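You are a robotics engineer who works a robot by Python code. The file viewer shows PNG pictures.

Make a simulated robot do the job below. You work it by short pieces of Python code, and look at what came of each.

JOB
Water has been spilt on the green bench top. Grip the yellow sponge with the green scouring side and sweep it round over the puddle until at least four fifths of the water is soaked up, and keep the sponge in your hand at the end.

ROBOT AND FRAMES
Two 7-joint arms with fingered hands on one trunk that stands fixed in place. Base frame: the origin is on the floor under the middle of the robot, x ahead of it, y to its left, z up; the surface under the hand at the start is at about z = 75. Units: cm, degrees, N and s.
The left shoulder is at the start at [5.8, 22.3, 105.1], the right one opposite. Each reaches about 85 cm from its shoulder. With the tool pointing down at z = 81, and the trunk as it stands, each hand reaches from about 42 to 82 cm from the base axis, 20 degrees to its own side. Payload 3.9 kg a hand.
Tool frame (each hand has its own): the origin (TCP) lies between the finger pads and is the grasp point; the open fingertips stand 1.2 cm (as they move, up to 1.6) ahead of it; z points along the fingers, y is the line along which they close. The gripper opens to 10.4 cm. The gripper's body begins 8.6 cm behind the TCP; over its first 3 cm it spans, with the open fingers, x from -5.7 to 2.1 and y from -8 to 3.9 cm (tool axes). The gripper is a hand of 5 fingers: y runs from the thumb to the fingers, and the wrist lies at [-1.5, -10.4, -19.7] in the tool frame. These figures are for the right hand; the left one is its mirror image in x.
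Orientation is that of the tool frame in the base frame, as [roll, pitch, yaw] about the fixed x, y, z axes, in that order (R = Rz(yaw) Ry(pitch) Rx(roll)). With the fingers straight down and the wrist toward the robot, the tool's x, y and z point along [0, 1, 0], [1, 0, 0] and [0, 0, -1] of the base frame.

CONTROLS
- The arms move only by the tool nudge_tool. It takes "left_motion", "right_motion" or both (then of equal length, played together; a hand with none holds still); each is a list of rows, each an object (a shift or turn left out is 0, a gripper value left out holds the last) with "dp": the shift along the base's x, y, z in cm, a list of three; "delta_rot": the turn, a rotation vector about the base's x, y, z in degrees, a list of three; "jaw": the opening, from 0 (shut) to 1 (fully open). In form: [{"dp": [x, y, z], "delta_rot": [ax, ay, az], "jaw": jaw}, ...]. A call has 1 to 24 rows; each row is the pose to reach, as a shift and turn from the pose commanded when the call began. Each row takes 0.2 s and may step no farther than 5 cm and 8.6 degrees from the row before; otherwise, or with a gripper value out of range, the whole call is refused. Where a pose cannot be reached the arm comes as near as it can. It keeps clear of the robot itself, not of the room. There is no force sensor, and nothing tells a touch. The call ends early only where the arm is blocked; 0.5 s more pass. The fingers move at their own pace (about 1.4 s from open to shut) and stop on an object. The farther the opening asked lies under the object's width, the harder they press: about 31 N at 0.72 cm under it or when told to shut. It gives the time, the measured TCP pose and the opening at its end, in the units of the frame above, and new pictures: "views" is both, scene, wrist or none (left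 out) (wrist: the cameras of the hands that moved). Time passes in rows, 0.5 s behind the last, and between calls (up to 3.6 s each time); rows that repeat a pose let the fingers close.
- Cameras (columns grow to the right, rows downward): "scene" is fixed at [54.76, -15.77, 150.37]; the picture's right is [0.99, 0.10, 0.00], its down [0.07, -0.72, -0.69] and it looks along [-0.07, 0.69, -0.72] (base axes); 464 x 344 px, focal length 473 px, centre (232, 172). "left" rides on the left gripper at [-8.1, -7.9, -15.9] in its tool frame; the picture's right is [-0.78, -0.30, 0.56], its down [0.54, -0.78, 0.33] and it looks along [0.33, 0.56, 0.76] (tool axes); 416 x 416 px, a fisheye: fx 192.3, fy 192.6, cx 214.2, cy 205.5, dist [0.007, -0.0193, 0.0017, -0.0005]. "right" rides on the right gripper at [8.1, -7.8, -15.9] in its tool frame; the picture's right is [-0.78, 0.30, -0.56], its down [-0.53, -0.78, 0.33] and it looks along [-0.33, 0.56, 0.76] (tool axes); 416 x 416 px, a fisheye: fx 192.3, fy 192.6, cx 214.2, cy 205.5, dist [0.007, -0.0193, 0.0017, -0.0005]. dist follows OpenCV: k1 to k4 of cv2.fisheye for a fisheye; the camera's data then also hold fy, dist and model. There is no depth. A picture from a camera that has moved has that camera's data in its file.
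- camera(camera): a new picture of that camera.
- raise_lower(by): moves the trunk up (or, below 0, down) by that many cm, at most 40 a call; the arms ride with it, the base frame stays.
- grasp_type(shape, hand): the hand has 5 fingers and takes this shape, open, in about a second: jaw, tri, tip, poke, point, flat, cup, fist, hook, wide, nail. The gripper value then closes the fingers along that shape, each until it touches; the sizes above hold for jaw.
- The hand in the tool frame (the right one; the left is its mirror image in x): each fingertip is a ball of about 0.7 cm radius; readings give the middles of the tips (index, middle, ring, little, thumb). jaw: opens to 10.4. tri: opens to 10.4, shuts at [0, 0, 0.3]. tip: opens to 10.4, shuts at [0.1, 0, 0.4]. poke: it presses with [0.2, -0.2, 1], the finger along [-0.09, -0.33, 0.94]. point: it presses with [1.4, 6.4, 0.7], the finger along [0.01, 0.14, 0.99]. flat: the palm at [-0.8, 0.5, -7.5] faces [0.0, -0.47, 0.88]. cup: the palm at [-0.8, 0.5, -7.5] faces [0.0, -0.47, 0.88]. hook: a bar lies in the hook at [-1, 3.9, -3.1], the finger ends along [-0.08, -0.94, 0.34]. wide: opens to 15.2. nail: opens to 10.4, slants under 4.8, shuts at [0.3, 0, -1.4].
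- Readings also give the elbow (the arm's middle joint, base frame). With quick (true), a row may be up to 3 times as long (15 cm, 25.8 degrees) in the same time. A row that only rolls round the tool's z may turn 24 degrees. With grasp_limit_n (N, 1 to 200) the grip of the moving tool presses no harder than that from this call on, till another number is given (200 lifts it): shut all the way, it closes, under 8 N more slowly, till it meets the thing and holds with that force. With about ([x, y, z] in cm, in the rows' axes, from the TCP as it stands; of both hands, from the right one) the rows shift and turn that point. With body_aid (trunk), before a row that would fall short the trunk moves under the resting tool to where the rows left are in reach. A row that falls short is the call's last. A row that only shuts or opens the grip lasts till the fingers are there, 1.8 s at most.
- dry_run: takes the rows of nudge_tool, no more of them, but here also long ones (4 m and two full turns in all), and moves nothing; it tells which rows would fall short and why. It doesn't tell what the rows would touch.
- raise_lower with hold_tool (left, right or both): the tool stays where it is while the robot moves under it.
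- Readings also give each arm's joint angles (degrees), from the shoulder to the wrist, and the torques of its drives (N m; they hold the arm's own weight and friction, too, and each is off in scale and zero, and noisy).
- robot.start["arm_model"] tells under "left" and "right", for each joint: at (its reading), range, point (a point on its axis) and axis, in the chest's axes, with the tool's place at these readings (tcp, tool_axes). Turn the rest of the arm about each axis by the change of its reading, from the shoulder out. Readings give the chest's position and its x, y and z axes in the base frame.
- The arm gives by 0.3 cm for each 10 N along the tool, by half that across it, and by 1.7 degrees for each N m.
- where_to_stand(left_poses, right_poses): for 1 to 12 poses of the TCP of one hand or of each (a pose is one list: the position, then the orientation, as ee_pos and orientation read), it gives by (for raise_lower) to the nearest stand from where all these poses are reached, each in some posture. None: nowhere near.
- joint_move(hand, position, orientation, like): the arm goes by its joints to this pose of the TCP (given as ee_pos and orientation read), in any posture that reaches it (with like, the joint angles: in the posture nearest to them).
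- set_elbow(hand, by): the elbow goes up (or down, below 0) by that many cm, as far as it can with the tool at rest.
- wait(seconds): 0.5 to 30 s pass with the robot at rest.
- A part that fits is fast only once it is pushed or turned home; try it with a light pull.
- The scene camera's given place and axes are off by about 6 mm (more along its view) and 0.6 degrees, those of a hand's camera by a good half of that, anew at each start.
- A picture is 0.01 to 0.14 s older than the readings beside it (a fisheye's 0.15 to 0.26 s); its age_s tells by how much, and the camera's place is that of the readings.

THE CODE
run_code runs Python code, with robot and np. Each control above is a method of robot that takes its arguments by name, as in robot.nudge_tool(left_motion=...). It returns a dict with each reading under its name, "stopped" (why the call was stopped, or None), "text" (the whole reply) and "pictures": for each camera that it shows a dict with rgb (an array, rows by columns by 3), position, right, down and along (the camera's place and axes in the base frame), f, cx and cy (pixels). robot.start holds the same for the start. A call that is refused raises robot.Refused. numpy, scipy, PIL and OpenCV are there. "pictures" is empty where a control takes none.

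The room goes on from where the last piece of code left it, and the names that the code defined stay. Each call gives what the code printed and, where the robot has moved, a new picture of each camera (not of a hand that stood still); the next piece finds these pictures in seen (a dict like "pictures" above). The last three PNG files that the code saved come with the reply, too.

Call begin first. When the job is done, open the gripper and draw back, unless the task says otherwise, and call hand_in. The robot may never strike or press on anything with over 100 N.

Request:
begin()

```text
The code runs in /workdir/runs/start0.
t: 0.0
left_ee_pos: [41.94, 43.52, 104.7]
left_orientation: [-179.9, 0.1, 90.0]
left_width: 10.38
left_shape: jaw
left_fingertips: [[-0.65, 5.78, 0.25], [1.16, 5.93, 0.37], [2.83, 6.02, -0.04], [4.31, 5.7, -1.95], [0.0, -5.98, 0.17]]
left_joint angles: [63.5, 75.1, -5.6, 110.4, 80.3, -105.8, 21.9]
left_joint torques: [10.04, 7.69, 5.32, -0.37, -0.43, 0.52, 0.03]
left_elbow: [14.01, 53.9, 101.81]
right_ee_pos: [50.28, 3.08, 104.72]
right_orientation: [-179.9, 0.1, 89.9]
right_width: 10.37
right_shape: jaw
right_fingertips: [[0.58, 5.77, 0.32], [-1.09, 6.0, 0.42], [-2.85, 5.94, 0.04], [-4.35, 5.65, -1.97], [0.01, -5.95, 0.19]]
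right_joint angles: [104.1, 6.8, -58.6, 94.6, 56.4, -115.3, 70.9]
right_joint torques: [15.17, 1.24, 5.53, -0.33, -0.63, 0.25, 0.07]
right_elbow: [38.45, -24.48, 108.7]
trunk travel left (down, up): [-17.5, 21.6]
chest position: [2.0, 0.2, 105.66]
chest axes: [[0.9858, -0.0006, -0.1681], [0.0002, 1.0, -0.0022], [0.1681, 0.0021, 0.9858]]
at 0 s; pictures: scene, right, left
```

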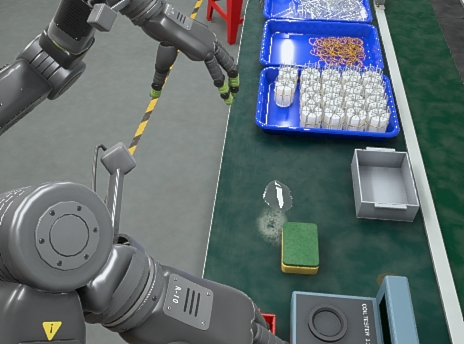

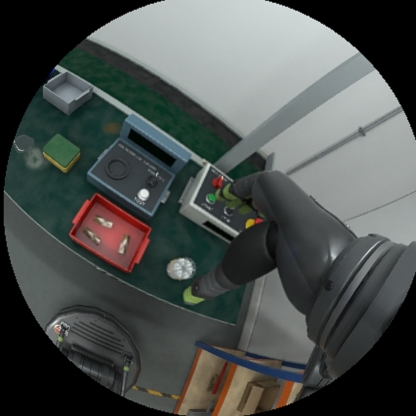

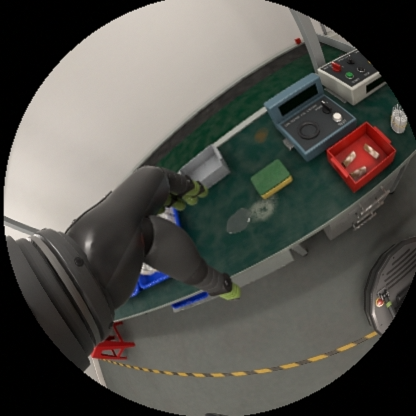

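```python
import numpy as np, cv2
from PIL import Image
print(robot.start.keys())
P=robot.start['pictures']
for k,v in P.items():
    print(k,{a:b for a,b in v.items() if a!='rgb'})
def up(p,box,s,name):
    im=Image.fromarray(p['rgb']).crop(box)
    im=im.resize((int(im.width*s),int(im.height*s)),Image.BICUBIC); im.save(name)
up(P['scene'],(200,130,400,344),5,'a.png')
up(P['left'],(180,110,340,260),6,'b.png')
up(P['right'],(0,70,160,220),6,'c.png')
print(robot.start['arm_model'])
```

```text
dict_keys(['stopped', 'text', 't', 'left_ee_pos', 'left_orientation', 'left_width', 'left_shape', 'left_fingertips', 'left_joint angles', 'left_joint torques', 'left_elbow', 'right_ee_pos', 'right_orientation', 'right_width', 'right_shape', 'right_fingertips', 'right_joint angles', 'right_joint torques', 'right_elbow', 'trunk travel left (down, up)', 'chest position', 'chest axes', 'pictures', 'arm_model'])
scene {'position': array([ 54.76, -15.77, 150.37]), 'right': array([0.995 , 0.0998, 0.    ]), 'down': array([ 0.072 , -0.7182, -0.6921]), 'along': array([-0.0691,  0.6886, -0.7218]), 'f': 472.6, 'cx': 232.0, 'cy': 172.0, 'age_s': 0.069}
right {'position': array([ 42.54,  11.16, 120.52]), 'right': array([ 0.2956, -0.7761,  0.557 ]), 'down': array([-0.7766, -0.5347, -0.333 ]), 'along': array([ 0.5562, -0.3341, -0.7609]), 'f': 192.3, 'cx': 214.2, 'cy': 205.5, 'fy': 192.6, 'dist': array([ 0.007 , -0.0193,  0.0017, -0.0005]), 'model': 'fisheye', 'age_s': 0.219}
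left {'position': array([ 34.03,  35.41, 120.59]), 'right': array([-0.2975, -0.7773, -0.5544]), 'down': array([-0.7764,  0.5349, -0.3333]), 'along': array([ 0.5557,  0.3312, -0.7626]), 'f': 192.3, 'cx': 214.2, 'cy': 205.5, 'fy': 192.6, 'dist': array([ 0.007 , -0.0193,  0.0017, -0.0005]), 'model': 'fisheye', 'age_s': 0.232}
{'left': {'at': [63.52, 75.12, -5.58, 110.39, 80.33, -105.83, 21.92], 'range': [[-66.0, 170.0], [-23.0, 147.0], [-147.0, 147.0], [2.0, 144.0], [-164.0, 164.0], [-115.0, 115.0], [-172.0, 172.0]], 'point': [[3.81, 15.13, 0.07], [3.81, 22.08, 0.09], [6.07, 31.58, -1.01], [12.39, 53.7, -1.88], [17.19, 51.99, 6.58], [25.69, 44.55, 23.76], [29.7, 44.57, 19.99]], 'axis': [[0.0004, -1.0, -0.0021], [0.4445, -0.0018, 0.8958], [-0.2297, -0.9668, 0.1121], [0.8185, -0.2542, -0.5152], [-0.4135, 0.3617, -0.8356], [-0.2555, -0.9269, -0.2748], [-0.728, -0.0026, 0.6856]], 'slides': [False, False, False, False, False, False, False], 'tcp': [39.32, 43.11, 6.08], 'tool_axes': [[-0.0005, 1.0, 0.0032], [0.9856, -0.0001, 0.1688], [0.1688, 0.0033, -0.9856]]}, 'right': {'at': [104.12, 6.77, -58.59, 94.62, 56.39, -115.25, 70.93], 'range': [[-66.0, 170.0], [-23.0, 147.0], [-147.0, 147.0], [2.0, 144.0], [-164.0, 164.0], [-115.0, 115.0], [-172.0, 172.0]], 'point': [[3.83, -15.58, 0.01], [3.83, -22.53, -0.01], [13.29, -23.69, 2.39], [35.3, -24.71, 9.04], [36.17, -16.55, 14.55], [33.95, 0.99, 25.04], [37.95, 1.0, 21.27]], 'axis': [[0.0004, -1.0, -0.0021], [0.2455, 0.0022, -0.9694], [0.9627, -0.1181, 0.2436], [-0.2689, -0.5194, 0.8111], [-0.1082, 0.8531, 0.5104], [0.6481, -0.3288, 0.6869], [0.7279, 0.0025, -0.6857]], 'slides': [False, False, False, False, False, False, False], 'tcp': [47.57, 2.55, 7.37], 'tool_axes': [[-0.0003, 1.0, 0.0033], [0.9857, -0.0002, 0.1687], [0.1687, 0.0033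, -0.9857]]}}
at 0 s; pictures: a.png, b.png, c.png
```

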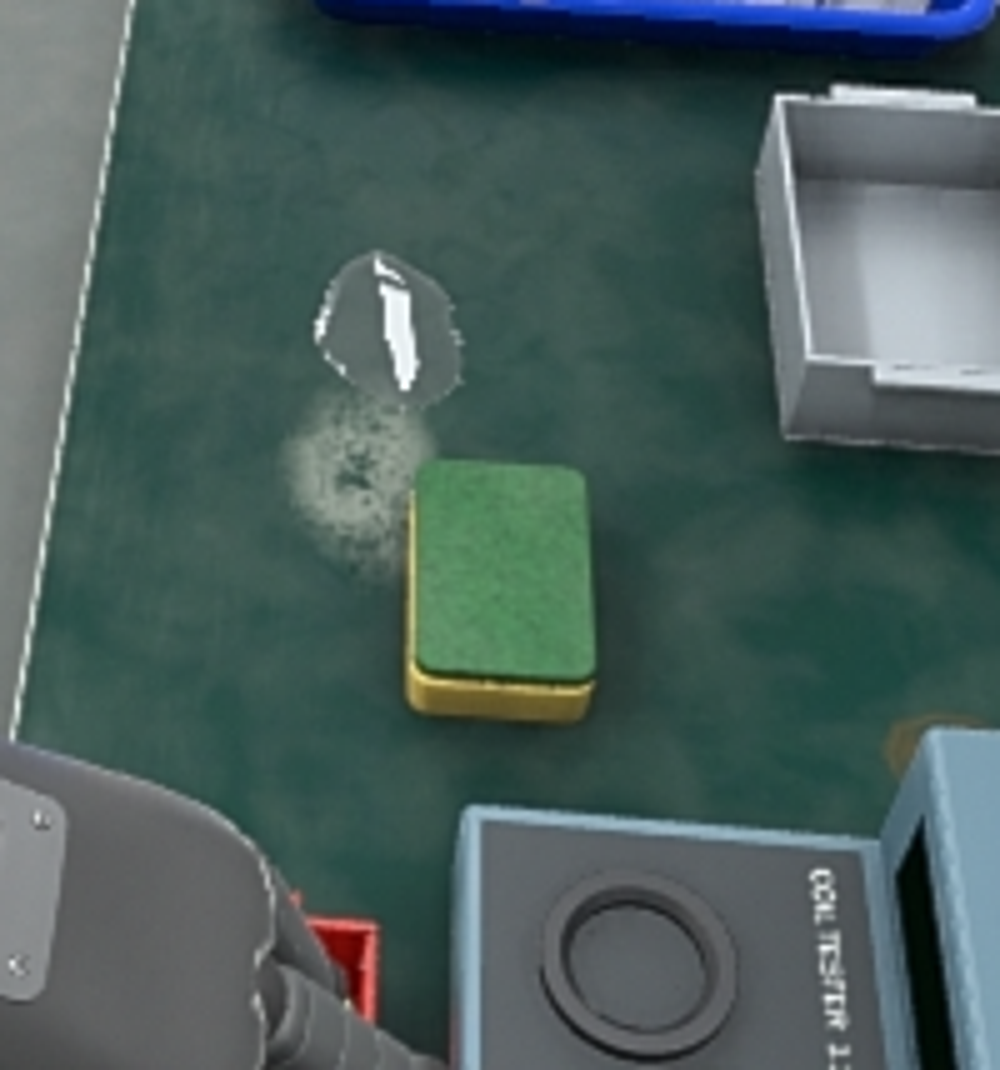

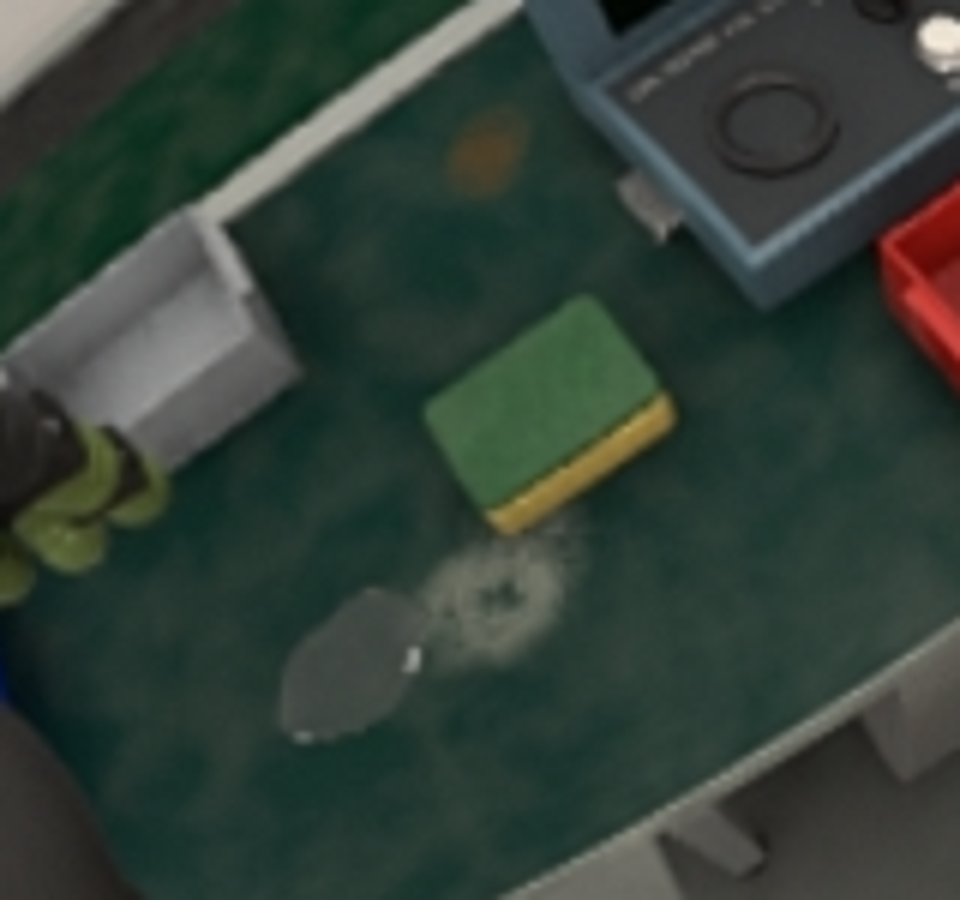

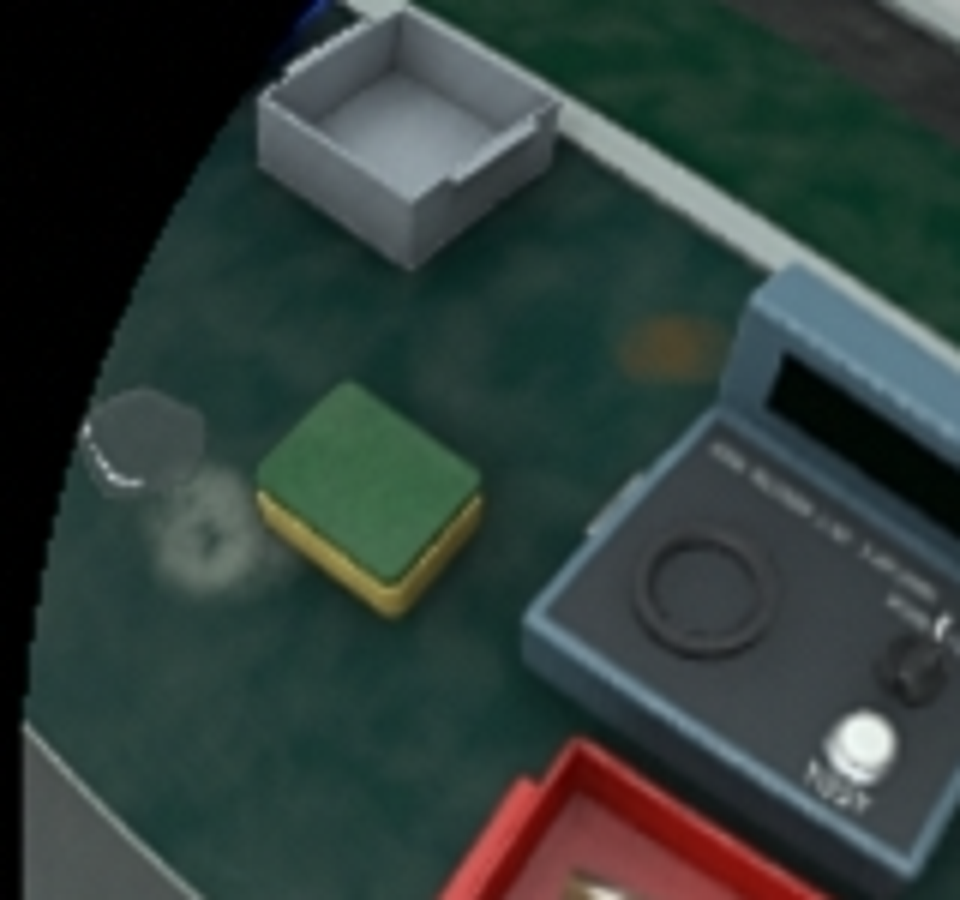

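```python
def ray(p,u,v):
    if p.get('model')=='fisheye':
        K=np.array([[p['f'],0,p['cx']],[0,p['fy'],p['cy']],[0,0,1]])
        xd=(u-p['cx'])/p['f']; yd=(v-p['cy'])/p['fy']
        rd=np.hypot(xd,yd); th=rd; k=p['dist']
        for _ in range(20):
            th=rd/(1+k[0]*th**2+k[1]*th**4+k[2]*th**6+k[3]*th**8)
        d=np.array([xd/rd*np.sin(th),yd/rd*np.sin(th),np.cos(th)])
    else:
        d=np.array([(u-p['cx'])/p['f'],(v-p['cy'])/p['f'],1.])
    w=d[0]*p['right']+d[1]*p['down']+d[2]*p['along']
    return np.array(p['position'],float),w/np.linalg.norm(w)
def proj(p,X):
    X=np.array(X,float)-p['position']
    c=np.array([X@p['right'],X@p['down'],X@p['along']])
    if p.get('model')=='fisheye':
        r=np.hypot(c[0],c[1]); th=np.arctan2(r,c[2]); k=p['dist']
        td=th*(1+k[0]*th**2+k[1]*th**4+k[2]*th**6+k[3]*th**8)
        return np.array([p['cx']+p['f']*td*c[0]/r,p['cy']+p['fy']*td*c[1]/r])
    return np.array([p['cx']+p['f']*c[0]/c[2],p['cy']+p['f']*c[1]/c[2]])
def onz(p,u,v,z):
    o,d=ray(p,u,v); return o+d*(z-o[2])/d[2]
def tri(rays):
    A=np.zeros((3,3));b=np.zeros(3)
    for o,d in rays:
        M=np.eye(3)-np.outer(d,d);A+=M;b+=M@o
    X=np.linalg.solve(A,b)
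    return X,[round(float(np.linalg.norm(np.cross(X-o,d))),2) for o,d in rays]
S=lambda x,y:(200+x/5-.5,130+y/5-.5)
L=lambda x,y:(180+x/6-.5,110+y/6-.5)
Rr=lambda x,y:(0+x/6-.5,70+y/6-.5)
np.set_printoptions(precision=2,suppress=True)
pts={'near-left(top)':((416,458),(490,518),(252,478)),
'far-left':((586,465),(420,410),(348,376)),
'far-right':((600,680),(586,288),(488,482)),
'near-right':((412,674),(670,392),(390,588)),
'stain':((355,470),(498,595),(208,540)),
'puddle':((390,330),(350,665),(143,442)),
'bin corner bottom':((783,438),(303,374),(410,270)),
'tester corner top':((463,808),(752,268),(523,622)),
}
for k,(a,b,c) in pts.items():
    r=[ray(P['scene'],*S(*a)),ray(P['left'],*L(*b)),ray(P['right'],*Rr(*c))]
    print(k,tri(r),tri(r[1:]))
for a in [(378,252),(315,325),(345,378),(415,407),(463,380),(455,305),(420,270)]:
    print(onz(P['scene'],*S(*a),75))
print('edge',onz(P['scene'],*S(130,0),75),onz(P['scene'],*S(15,740),75))
print('blue',onz(P['scene'],*S(330,20),75),onz(P['scene'],*S(950,55),75))
```

```text
near-left(top) (array([58.63, 40.64, 78.3 ]), [0.33, 0.3, 0.61]) (array([58.46, 40.5 , 78.34]), [0.45, 0.45])
far-left (array([65.11, 40.88, 78.43]), [0.29, 0.45, 0.73]) (array([64.88, 40.72, 78.56]), [0.59, 0.59])
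far-right (array([65.35, 31.48, 78.3 ]), [0.29, 0.61, 0.89]) (array([64.96, 31.35, 78.66]), [0.74, 0.74])
near-right (array([58.77, 31.3 , 78.2 ]), [0.2, 0.4, 0.59]) (array([58.43, 31.22, 78.69]), [0.47, 0.47])
stain (array([56.44, 42.18, 75.46]), [0.22, 0.65, 0.86]) (array([56.28, 42.05, 75.6 ]), [0.75, 0.75])
puddle (array([57.66, 49.79, 75.27]), [0.21, 0.57, 0.76]) (array([57.6 , 49.71, 75.22]), [0.67, 0.67])
bin corner bottom (array([73.51, 45.62, 75.39]), [0.2, 0.61, 0.8]) (array([73.06, 45.36, 75.82]), [0.69, 0.69])
tester corner top (array([60.54, 25.34, 79.51]), [0.19, 0.51, 0.69]) (array([60.24, 25.31, 79.89]), [0.58, 0.58])
[57.11 54.7  75.  ]
[54.61 50.22 75.  ]
[56.01 47.44 75.  ]
[58.94 46.18 75.  ]
[60.87 47.82 75.  ]
[60.48 51.95 75.  ]
[58.95 53.82 75.  ]
edge [44.56 70.14 75.  ] [44.86 29.13 75.  ]
blue [54.26 69.65 75.  ] [83.51 70.09 75.  ]
at 0 s; pictures: none, as the robot has not moved
```

```python
from scipy.spatial.transform import Rotation as Rot
cmd=np.array(robot.start['left_ee_pos'],float)
def rows_to(dp,rot=(0,0,0),step=2.5,rstep=5,jaw=None,hold=0):
    dp=np.array(dp,float);rot=np.array(rot,float)
    n=int(max(1,np.ceil(np.linalg.norm(dp)/step),np.ceil(np.linalg.norm(rot)/rstep)))
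    rows=[]
    for i in list(range(1,n+1))+[n]*hold:
        r={'dp':(dp*i/n).tolist(),'delta_rot':(rot*i/n).tolist()}
        if jaw is not None:r['jaw']=jaw
        rows.append(r)
    return rows
def show(r):
    for k in ['t','stopped','left_ee_pos','left_orientation','left_width','left_fingertips','left_joint angles','left_joint torques','left_elbow','chest position']:
        print(k,r.get(k))
d=robot.dry_run(left_motion=[{'dp':(np.array(p)-cmd).tolist()} for p in [(61.9,35.6,90),(61.9,35.6,77.5),(58,50,77.5),(62,55,77.5),(54,55,77.5),(54,45,77.5)]])
print(d['text'])
```

```text
every row is in reach
left fingertips at the last pose, as now bent (base frame): [[59.7, 44.3, 77.4], [59.8, 46.0, 77.3], [59.9, 47.7, 77.7], [59.6, 49.2, 79.6], [48.0, 44.9, 77.5]]
at 0 s; pictures: scene
```

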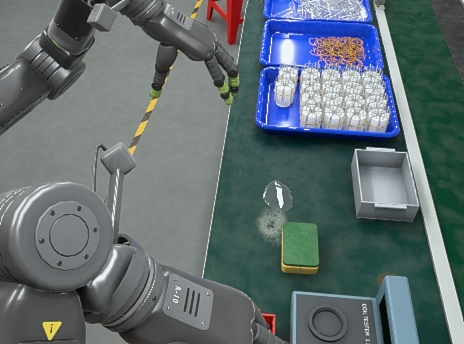

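```python
def go(p,**kw):
    global cmd
    extra={k:kw.pop(k) for k in list(kw) if k in('grasp_limit_n','views')}
    p=np.array(p,float)
    r=robot.nudge_tool(left_motion=rows_to(p-cmd,**kw),**extra)
    cmd=p
    show(r);return r
r=go((61.8,35.6,89),step=2.0,views='both')
P1=r['pictures']
up(P1['scene'],(200,130,400,344),5,'a.png')
up(P1['left'],(100,80,340,320),4,'b.png')
```

```text
t 4.0
stopped None
left_ee_pos [61.63, 35.5, 89.31]
left_orientation [-179.9, 0.1, 90.0]
left_width 10.37
left_fingertips [[-0.65, 5.78, 0.25], [1.16, 5.93, 0.37], [2.83, 6.02, -0.04], [4.31, 5.7, -1.95], [0.0, -5.98, 0.17]]
left_joint angles [67.0, 47.2, -30.8, 89.1, 50.4, -86.5, 19.7]
left_joint torques [19.72, 4.52, 6.14, 1.49, -0.34, 0.47, -0.01]
left_elbow [26.12, 45.45, 94.15]
chest position [2.06, 0.26, 105.75]
at 4 s; pictures: scene, left, a.png, b.png
```

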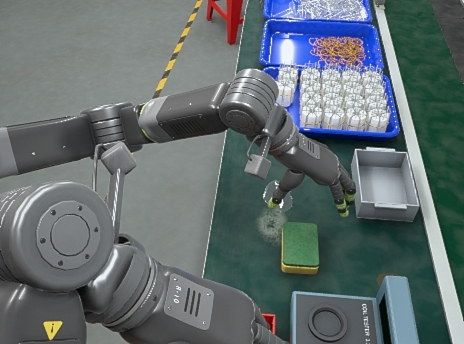

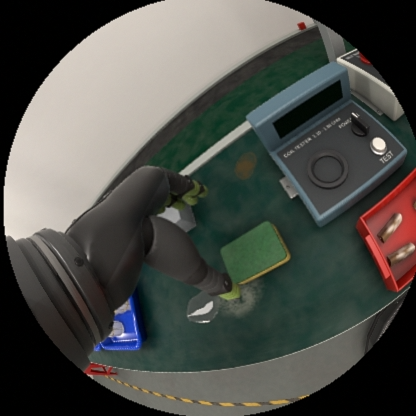

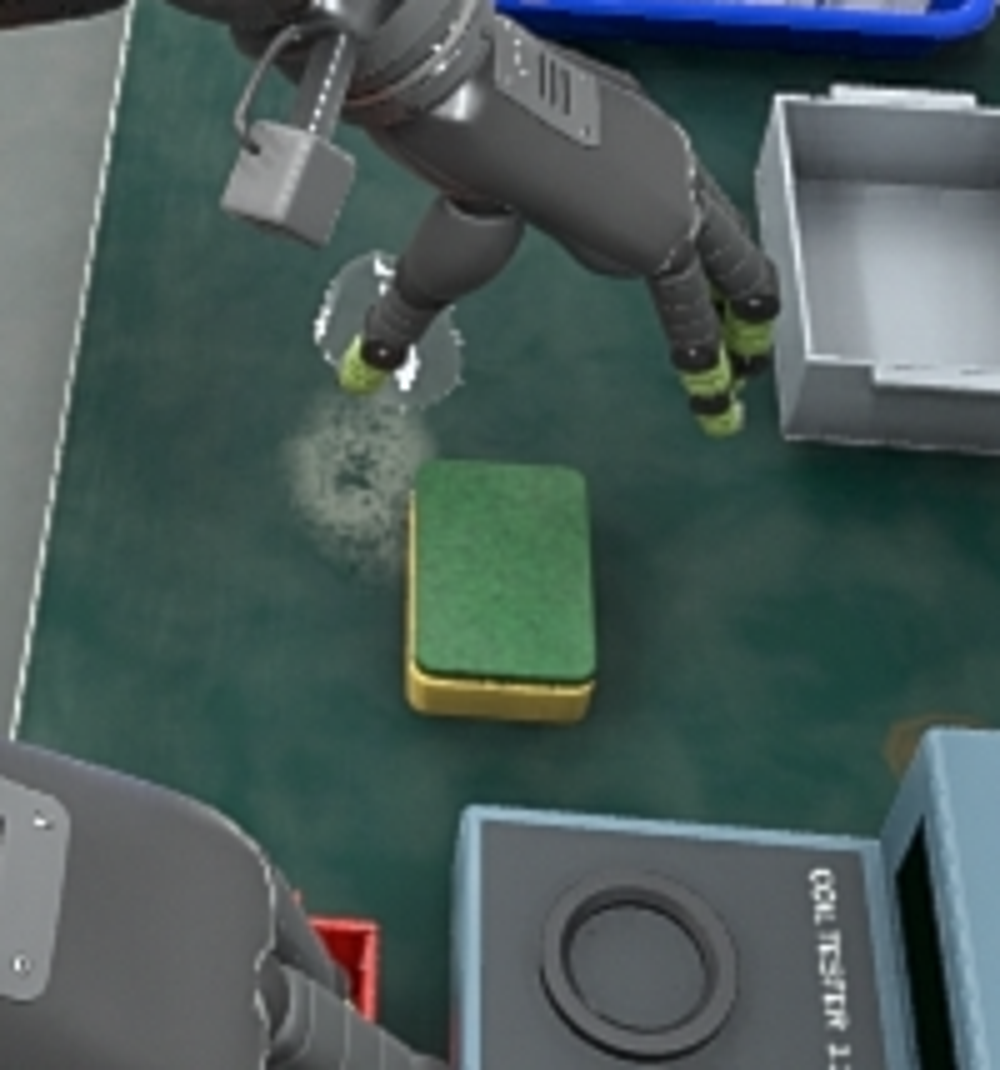

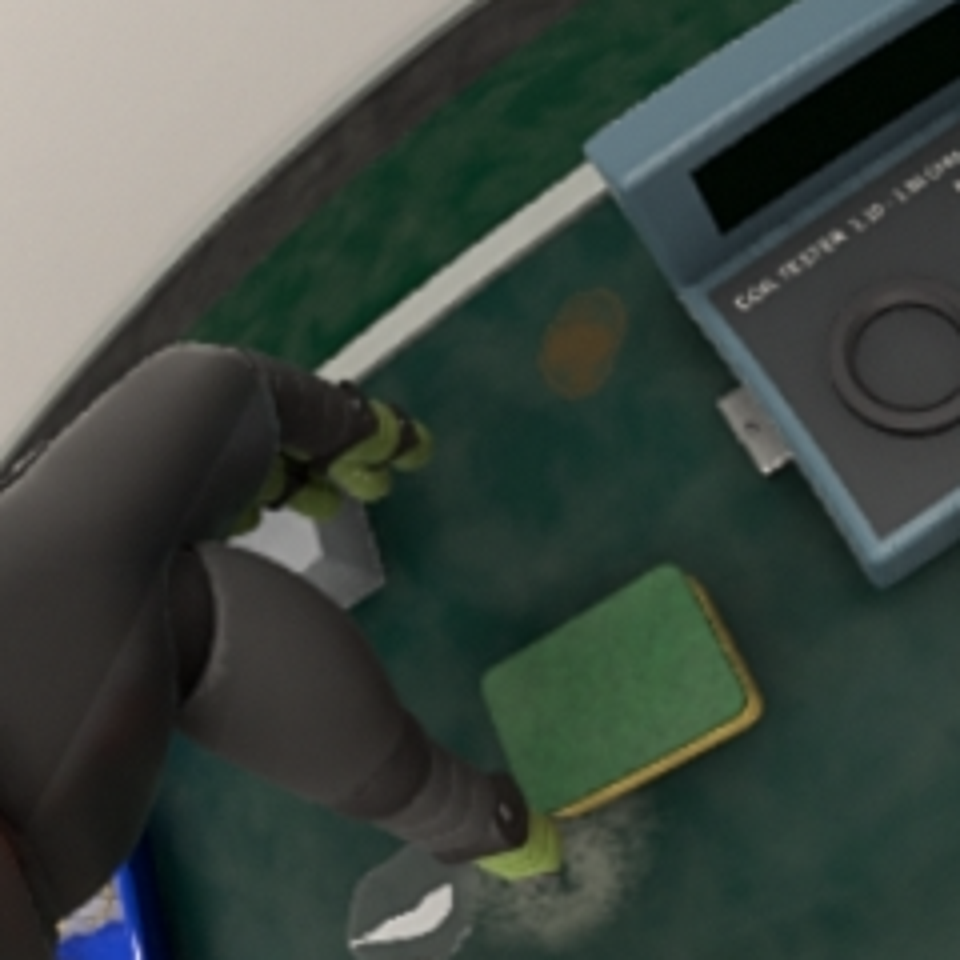

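```python
r=robot.wait(seconds=0.5);show(r)
P1=dict(P1);P1['left']=robot.camera(camera='left')['pictures']['left']
up(P1['left'],(180,200,310,330),8,'b.png')
L1=lambda x,y:(100+x/4-.5,80+y/4-.5)
for k,c in {'far-left':(476,674),'far-right':(678,556),'near-right':(752,708),'tester corner top':(878,545),'bin corner bottom':(385,582)}.items():
    a,b,_=pts[k]
    print(k,tri([ray(P['scene'],*S(*a)),ray(P['left'],*L(*b)),ray(P1['left'],*L1(*c))]),tri([ray(P['left'],*L(*b)),ray(P1['left'],*L1(*c))]),onz(P1['left'],*L1(*c),78.3))
tcp=np.array(r['left_ee_pos']);Rm=Rot.from_euler('xyz',r['left_orientation'],degrees=True).as_matrix()
for f in r['left_fingertips']:
    X=tcp+Rm@np.array(f);print(X,(proj(P1['scene'],X)+.5-[200,130])*5,(proj(P1['left'],X)+.5-[100,80])*4)
```

```text
t 4.5
stopped None
left_ee_pos [61.64, 35.51, 89.3]
left_orientation [-179.9, 0.1, 90.0]
left_width 10.37
left_fingertips [[-0.65, 5.78, 0.25], [1.16, 5.93, 0.37], [2.83, 6.02, -0.04], [4.31, 5.7, -1.95], [0.0, -5.98, 0.17]]
left_joint angles [67.0, 47.1, -30.8, 89.1, 50.4, -86.5, 19.7]
left_joint torques [19.45, 4.32, 6.13, 1.65, -0.41, 0.51, 0.03]
left_elbow [26.12, 45.45, 94.15]
chest position [2.06, 0.26, 105.75]
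far-left (array([65.32, 40.89, 78.88]), [0.08, 0.03, 0.05]) (array([65.34, 40.91, 78.9 ]), [0.01, 0.01]) [65.61 41.23 78.3 ]
far-right (array([65.56, 31.49, 78.68]), [0.08, 0.21, 0.18]) (array([65.17, 31.5 , 79.36]), [0.15, 0.15]) [65.53 31.54 78.3 ]
near-right (array([59.05, 31.4 , 78.32]), [0.18, 0.13, 0.21]) (array([58.88, 31.45, 78.91]), [0.09, 0.09]) [59.05 31.62 78.3 ]
tester corner top (array([60.97, 25.25, 79.83]), [0.27, 0.17, 0.31]) (array([61.61, 25.09, 78.76]), [0.08, 0.08]) [61.71 24.97 78.3 ]
bin corner bottom (array([73.67, 45.58, 75.89]), [0.2, 0.16, 0.1]) (array([73.53, 45.55, 76.18]), [0.07, 0.07]) [72.01 44.18 78.3 ]
[67.42 34.86 89.04] [695.43 423.72] [430.55 458.38]
[67.57 36.67 88.92] [696.34 384.47] [385.36 489.77]
[67.66 38.34 89.32] [698.25 339.32] [335.8  512.54]
[67.34 39.82 91.23] [695.55 268.79] [259.34 526.55]
[55.66 35.51 89.14] [341.35 379.44] [553.24 868.73]
at 4 s; pictures: scene, b.png
```

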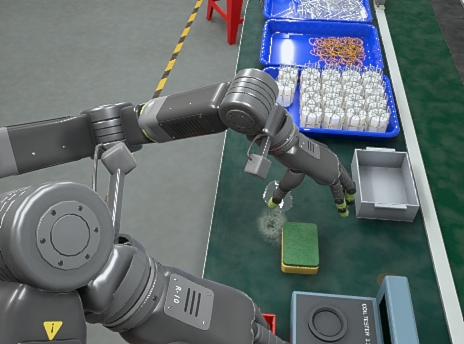

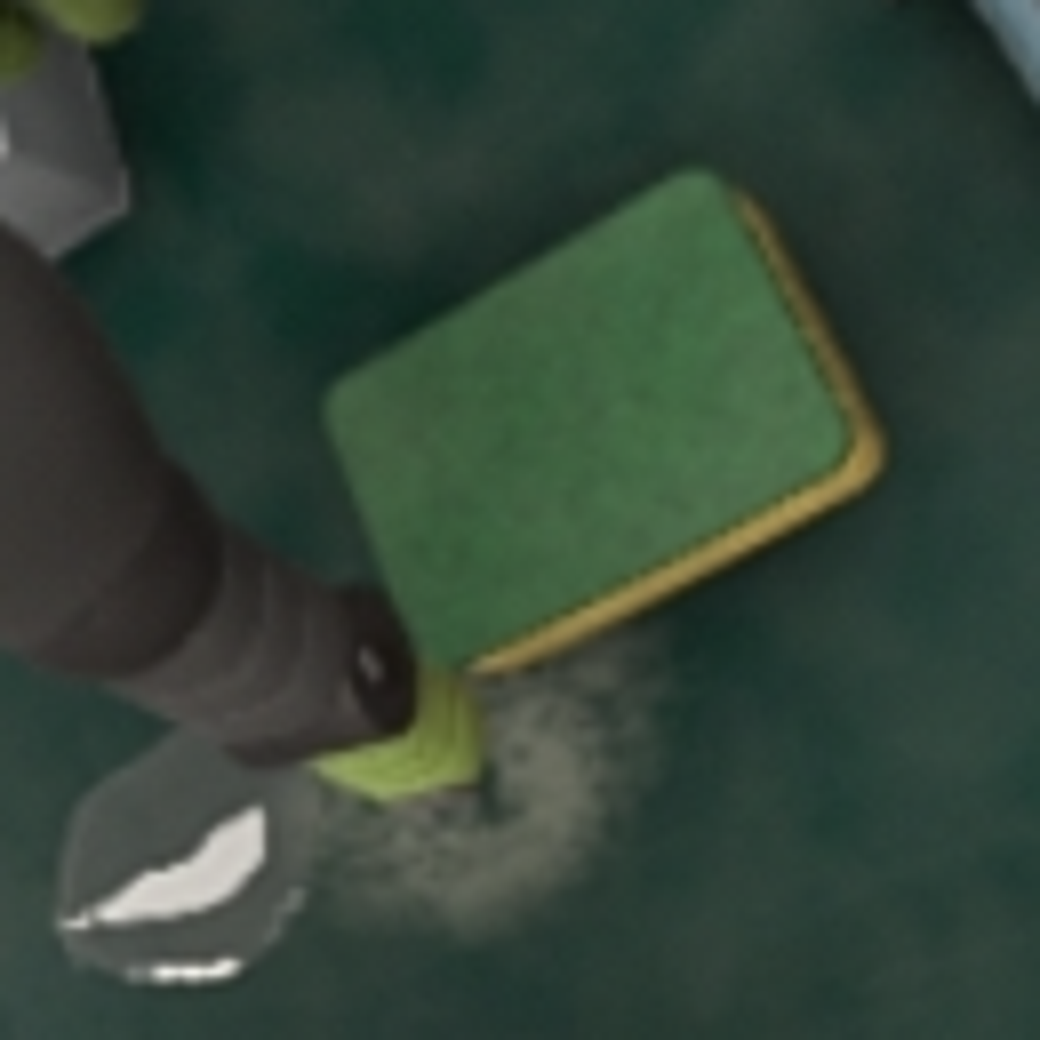

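```python
r=go((61.85,35.6,78.6),step=1.2,views='both')
P2=r['pictures']
up(P2['scene'],(240,180,370,300),8,'a.png')
up(P2['left'],(150,150,310,330),6,'b.png')
```

```text
t 6.7
stopped None
left_ee_pos [61.71, 35.66, 78.83]
left_orientation [-179.9, 0.1, 90.0]
left_width 10.37
left_fingertips [[-0.65, 5.78, 0.25], [1.16, 5.93, 0.37], [2.83, 6.02, -0.04], [4.31, 5.7, -1.95], [0.0, -5.98, 0.17]]
left_joint angles [54.5, 47.0, -31.4, 88.1, 46.0, -73.7, 20.2]
left_joint torques [17.87, 5.88, 6.35, 2.1, -0.46, 0.53, 0.04]
left_elbow [23.08, 45.48, 89.86]
chest position [2.05, 0.26, 105.75]
at 7 s; pictures: scene, left, a.png, b.png
```

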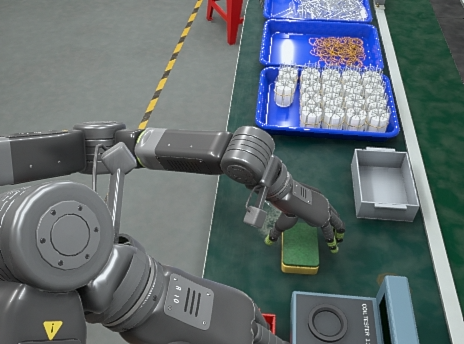

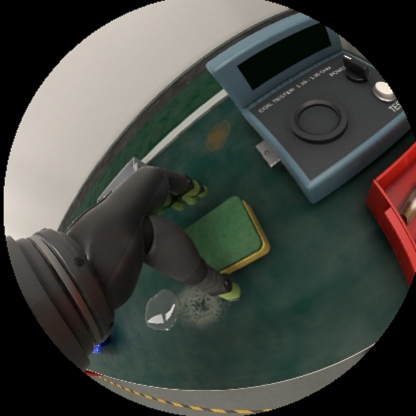

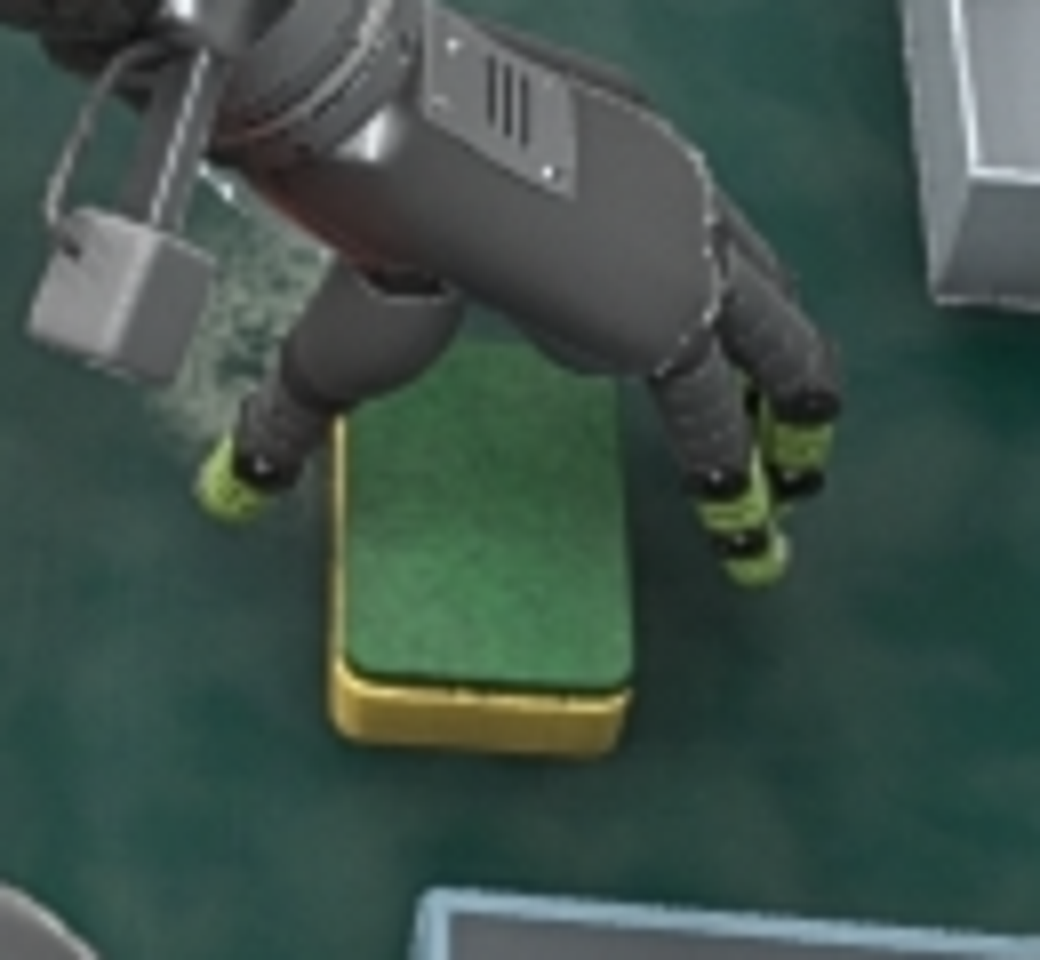

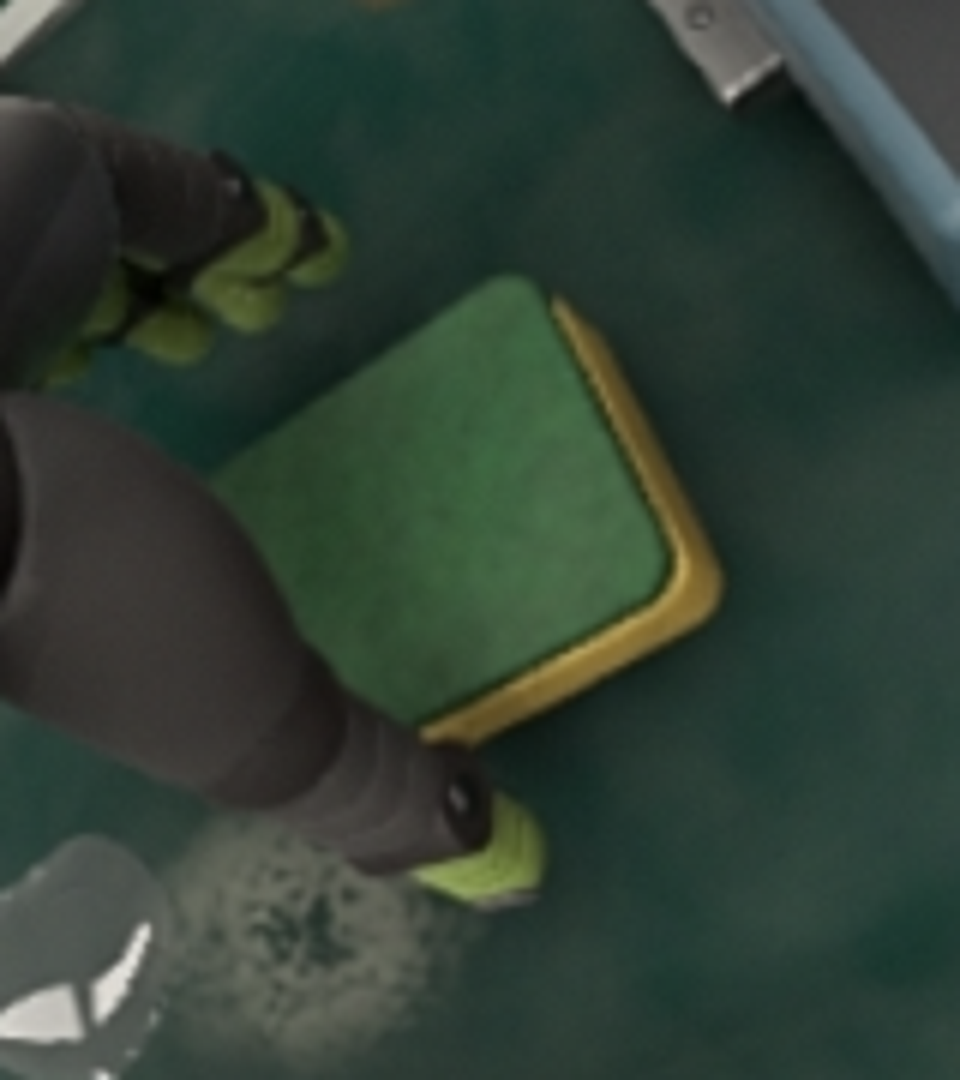

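```python
L2=lambda x,y:(150+x/6-.5,150+y/6-.5)
for k,(c1,c2) in {'far-right':((678,556),(520,255)),'near-right':((752,708),(685,590)),'stain':((561,876),(305,925))}.items():
    a,b,c=pts[k]
    print(k,tri([ray(P['left'],*L(*b)),ray(P1['left'],*L1(*c1)),ray(P2['left'],*L2(*c2))]),tri([ray(P['scene'],*S(*a)),ray(P['right'],*Rr(*c)),ray(P['left'],*L(*b)),ray(P1['left'],*L1(*c1)),ray(P2['left'],*L2(*c2))]))
print('latch',tri([ray(P['left'],*L(662,243)),ray(P1['left'],*L1(766,477)),ray(P2['left'],*L2(730,105))]))
print('orange',tri([ray(P['left'],*L(487,155)),ray(P1['left'],*L1(583,343)),ray(P2['left'],218,135)]))
print('orange',tri([ray(P['left'],*L(487,155)),ray(P1['left'],*L1(583,343)),ray(P['right'],*Rr(675,348))]))
```

```text
far-right (array([65.25, 31.53, 79.  ]), [0.27, 0.09, 0.24]) (array([65.4 , 31.53, 78.31]), [0.23, 0.95, 0.56, 0.11, 0.16])
near-right (array([58.72, 31.44, 79.02]), [0.06, 0.2, 0.21]) (array([58.87, 31.48, 78.06]), [0.14, 0.64, 0.43, 0.28, 0.19])
stain (array([56.9 , 42.22, 75.51]), [0.25, 0.15, 0.09]) (array([56.63, 42.25, 75.3 ]), [0.17, 0.98, 0.55, 0.19, 0.23])
latch (array([67.29, 27.08, 76.11]), [0.1, 0.04, 0.13])
orange (array([79.89, 30.94, 74.78]), [0.2, 0.08, 0.15])
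orange (array([78.42, 30.82, 75.87]), [0.47, 0.38, 0.84])
at 7 s; pictures: none, as the robot has not moved
```

```python
r=go((61.75,35.65,77.45),step=0.6)
r=robot.nudge_tool(left_motion=[{'jaw':0.0}]*4,grasp_limit_n=16,views='both');show(r)
P3=r['pictures']
up(P3['scene'],(240,180,370,300),8,'a.png')
up(P3['left'],(150,150,310,330),6,'b.png')
```

```text
t 7.6
stopped None
left_ee_pos [61.58, 35.67, 77.54]
left_orientation [-179.9, 0.1, 90.0]
left_width 10.37
left_fingertips [[-0.65, 5.78, 0.25], [1.16, 5.93, 0.37], [2.83, 6.02, -0.04], [4.31, 5.7, -1.95], [0.0, -5.98, 0.17]]
left_joint angles [53.3, 46.7, -31.6, 87.8, 45.4, -72.4, 20.3]
left_joint torques [18.43, 6.13, 6.2, 2.02, -0.45, 0.54, 0.02]
left_elbow [23.22, 45.51, 89.89]
chest position [2.05, 0.26, 105.75]
t 10.3
stopped None
left_ee_pos [61.57, 35.6, 77.67]
left_orientation [-179.9, 0.1, 90.0]
left_width 4.59
left_fingertips [[-0.59, 2.5, 0.54], [1.03, 2.41, 0.49], [2.64, 2.27, 0.08], [4.3, 2.38, -1.14], [0.01, -4.07, 0.25]]
left_joint angles [53.3, 46.8, -31.6, 87.8, 45.4, -72.3, 20.2]
left_joint torques [17.62, 6.32, 5.92, 1.94, -0.25, 0.35, 0.01]
left_elbow [22.71, 45.52, 89.59]
chest position [2.05, 0.25, 105.75]
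at 10 s; pictures: scene, left, a.png, b.png
```

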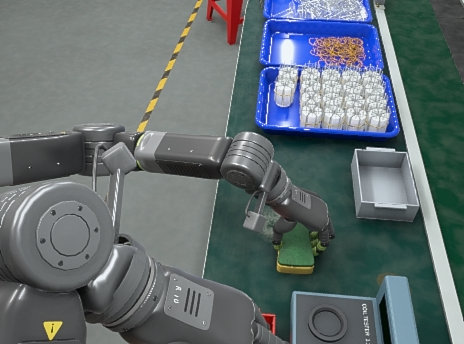

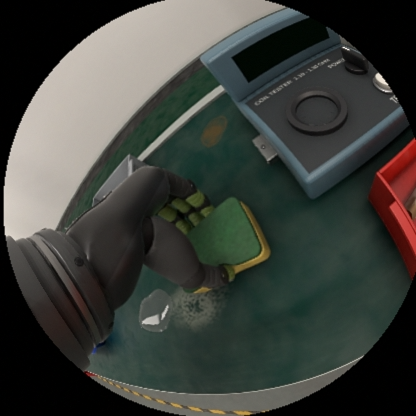

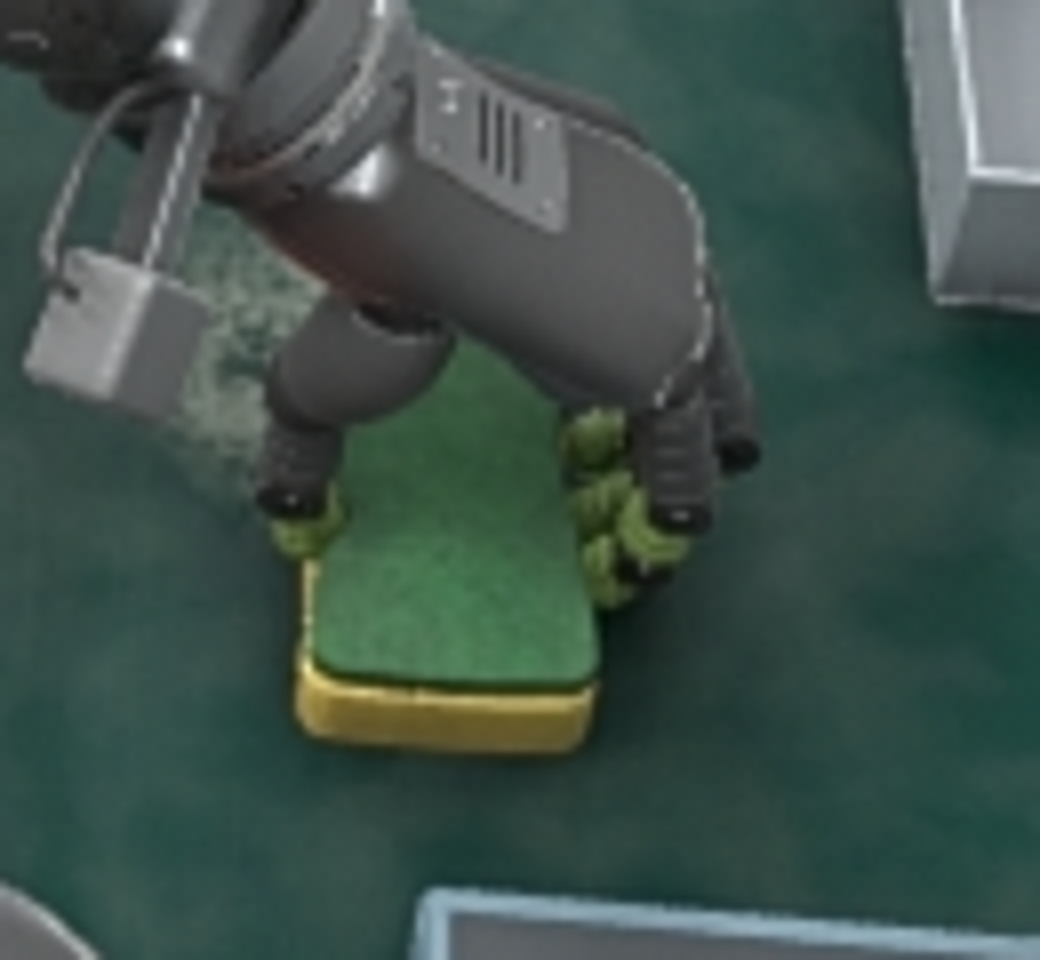

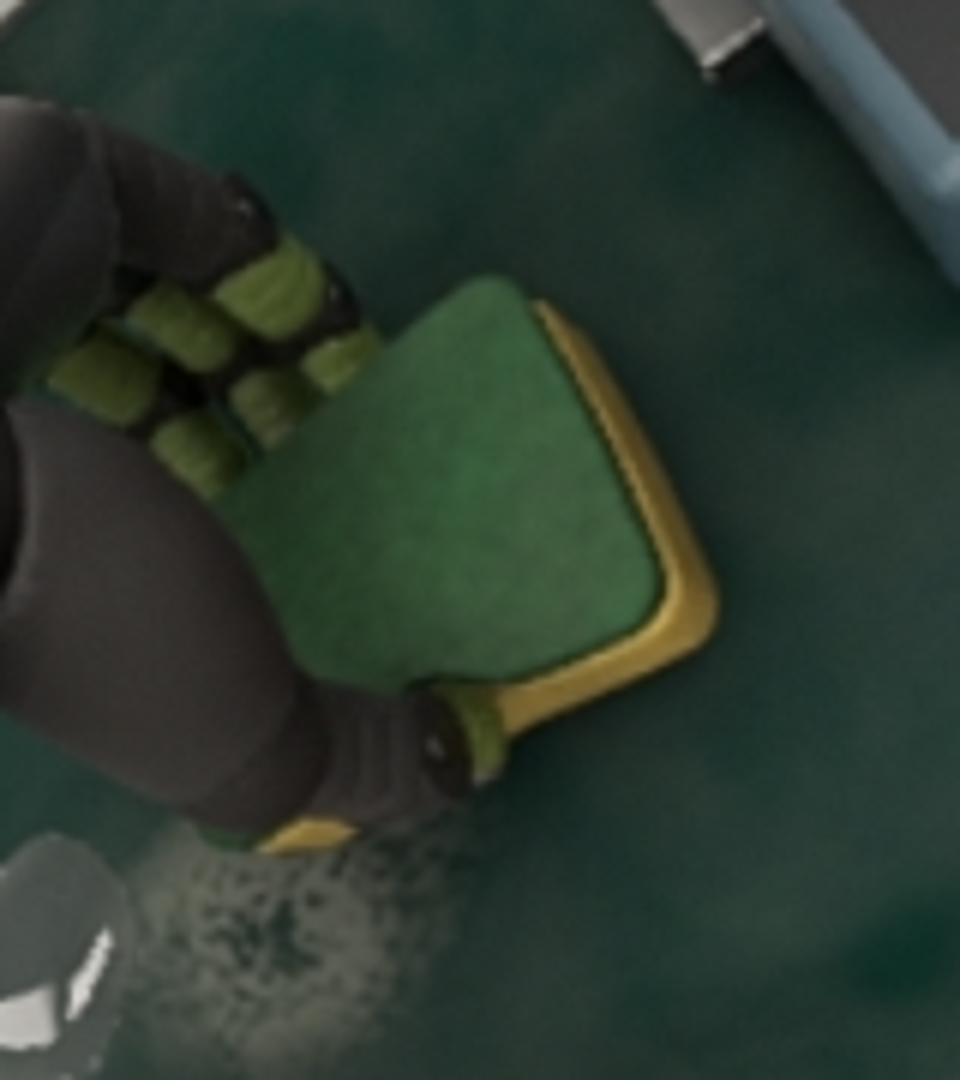

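```python
r=go((61.75,35.65,80.6),step=0.8,views='both')
P4=r['pictures']
up(P4['scene'],(240,170,370,290),8,'a.png')
up(P4['left'],(120,170,300,350),6,'b.png')
```

```text
t 13.8
stopped None
left_ee_pos [61.71, 35.54, 80.78]
left_orientation [-179.9, 0.1, 90.0]
left_width 0.23
left_fingertips [[-0.61, -0.59, 0.07], [0.91, -0.02, 0.37], [2.77, 0.04, 0.1], [4.23, 0.2, -1.12], [-0.23, -2.25, 0.24]]
left_joint angles [56.5, 47.2, -30.9, 88.9, 46.9, -76.4, 20.1]
left_joint torques [18.67, 6.45, 6.5, 1.96, -0.3, 0.47, 0.0]
left_elbow [23.97, 45.36, 90.88]
chest position [2.05, 0.25, 105.75]
at 14 s; pictures: scene, left, a.png, b.png
```

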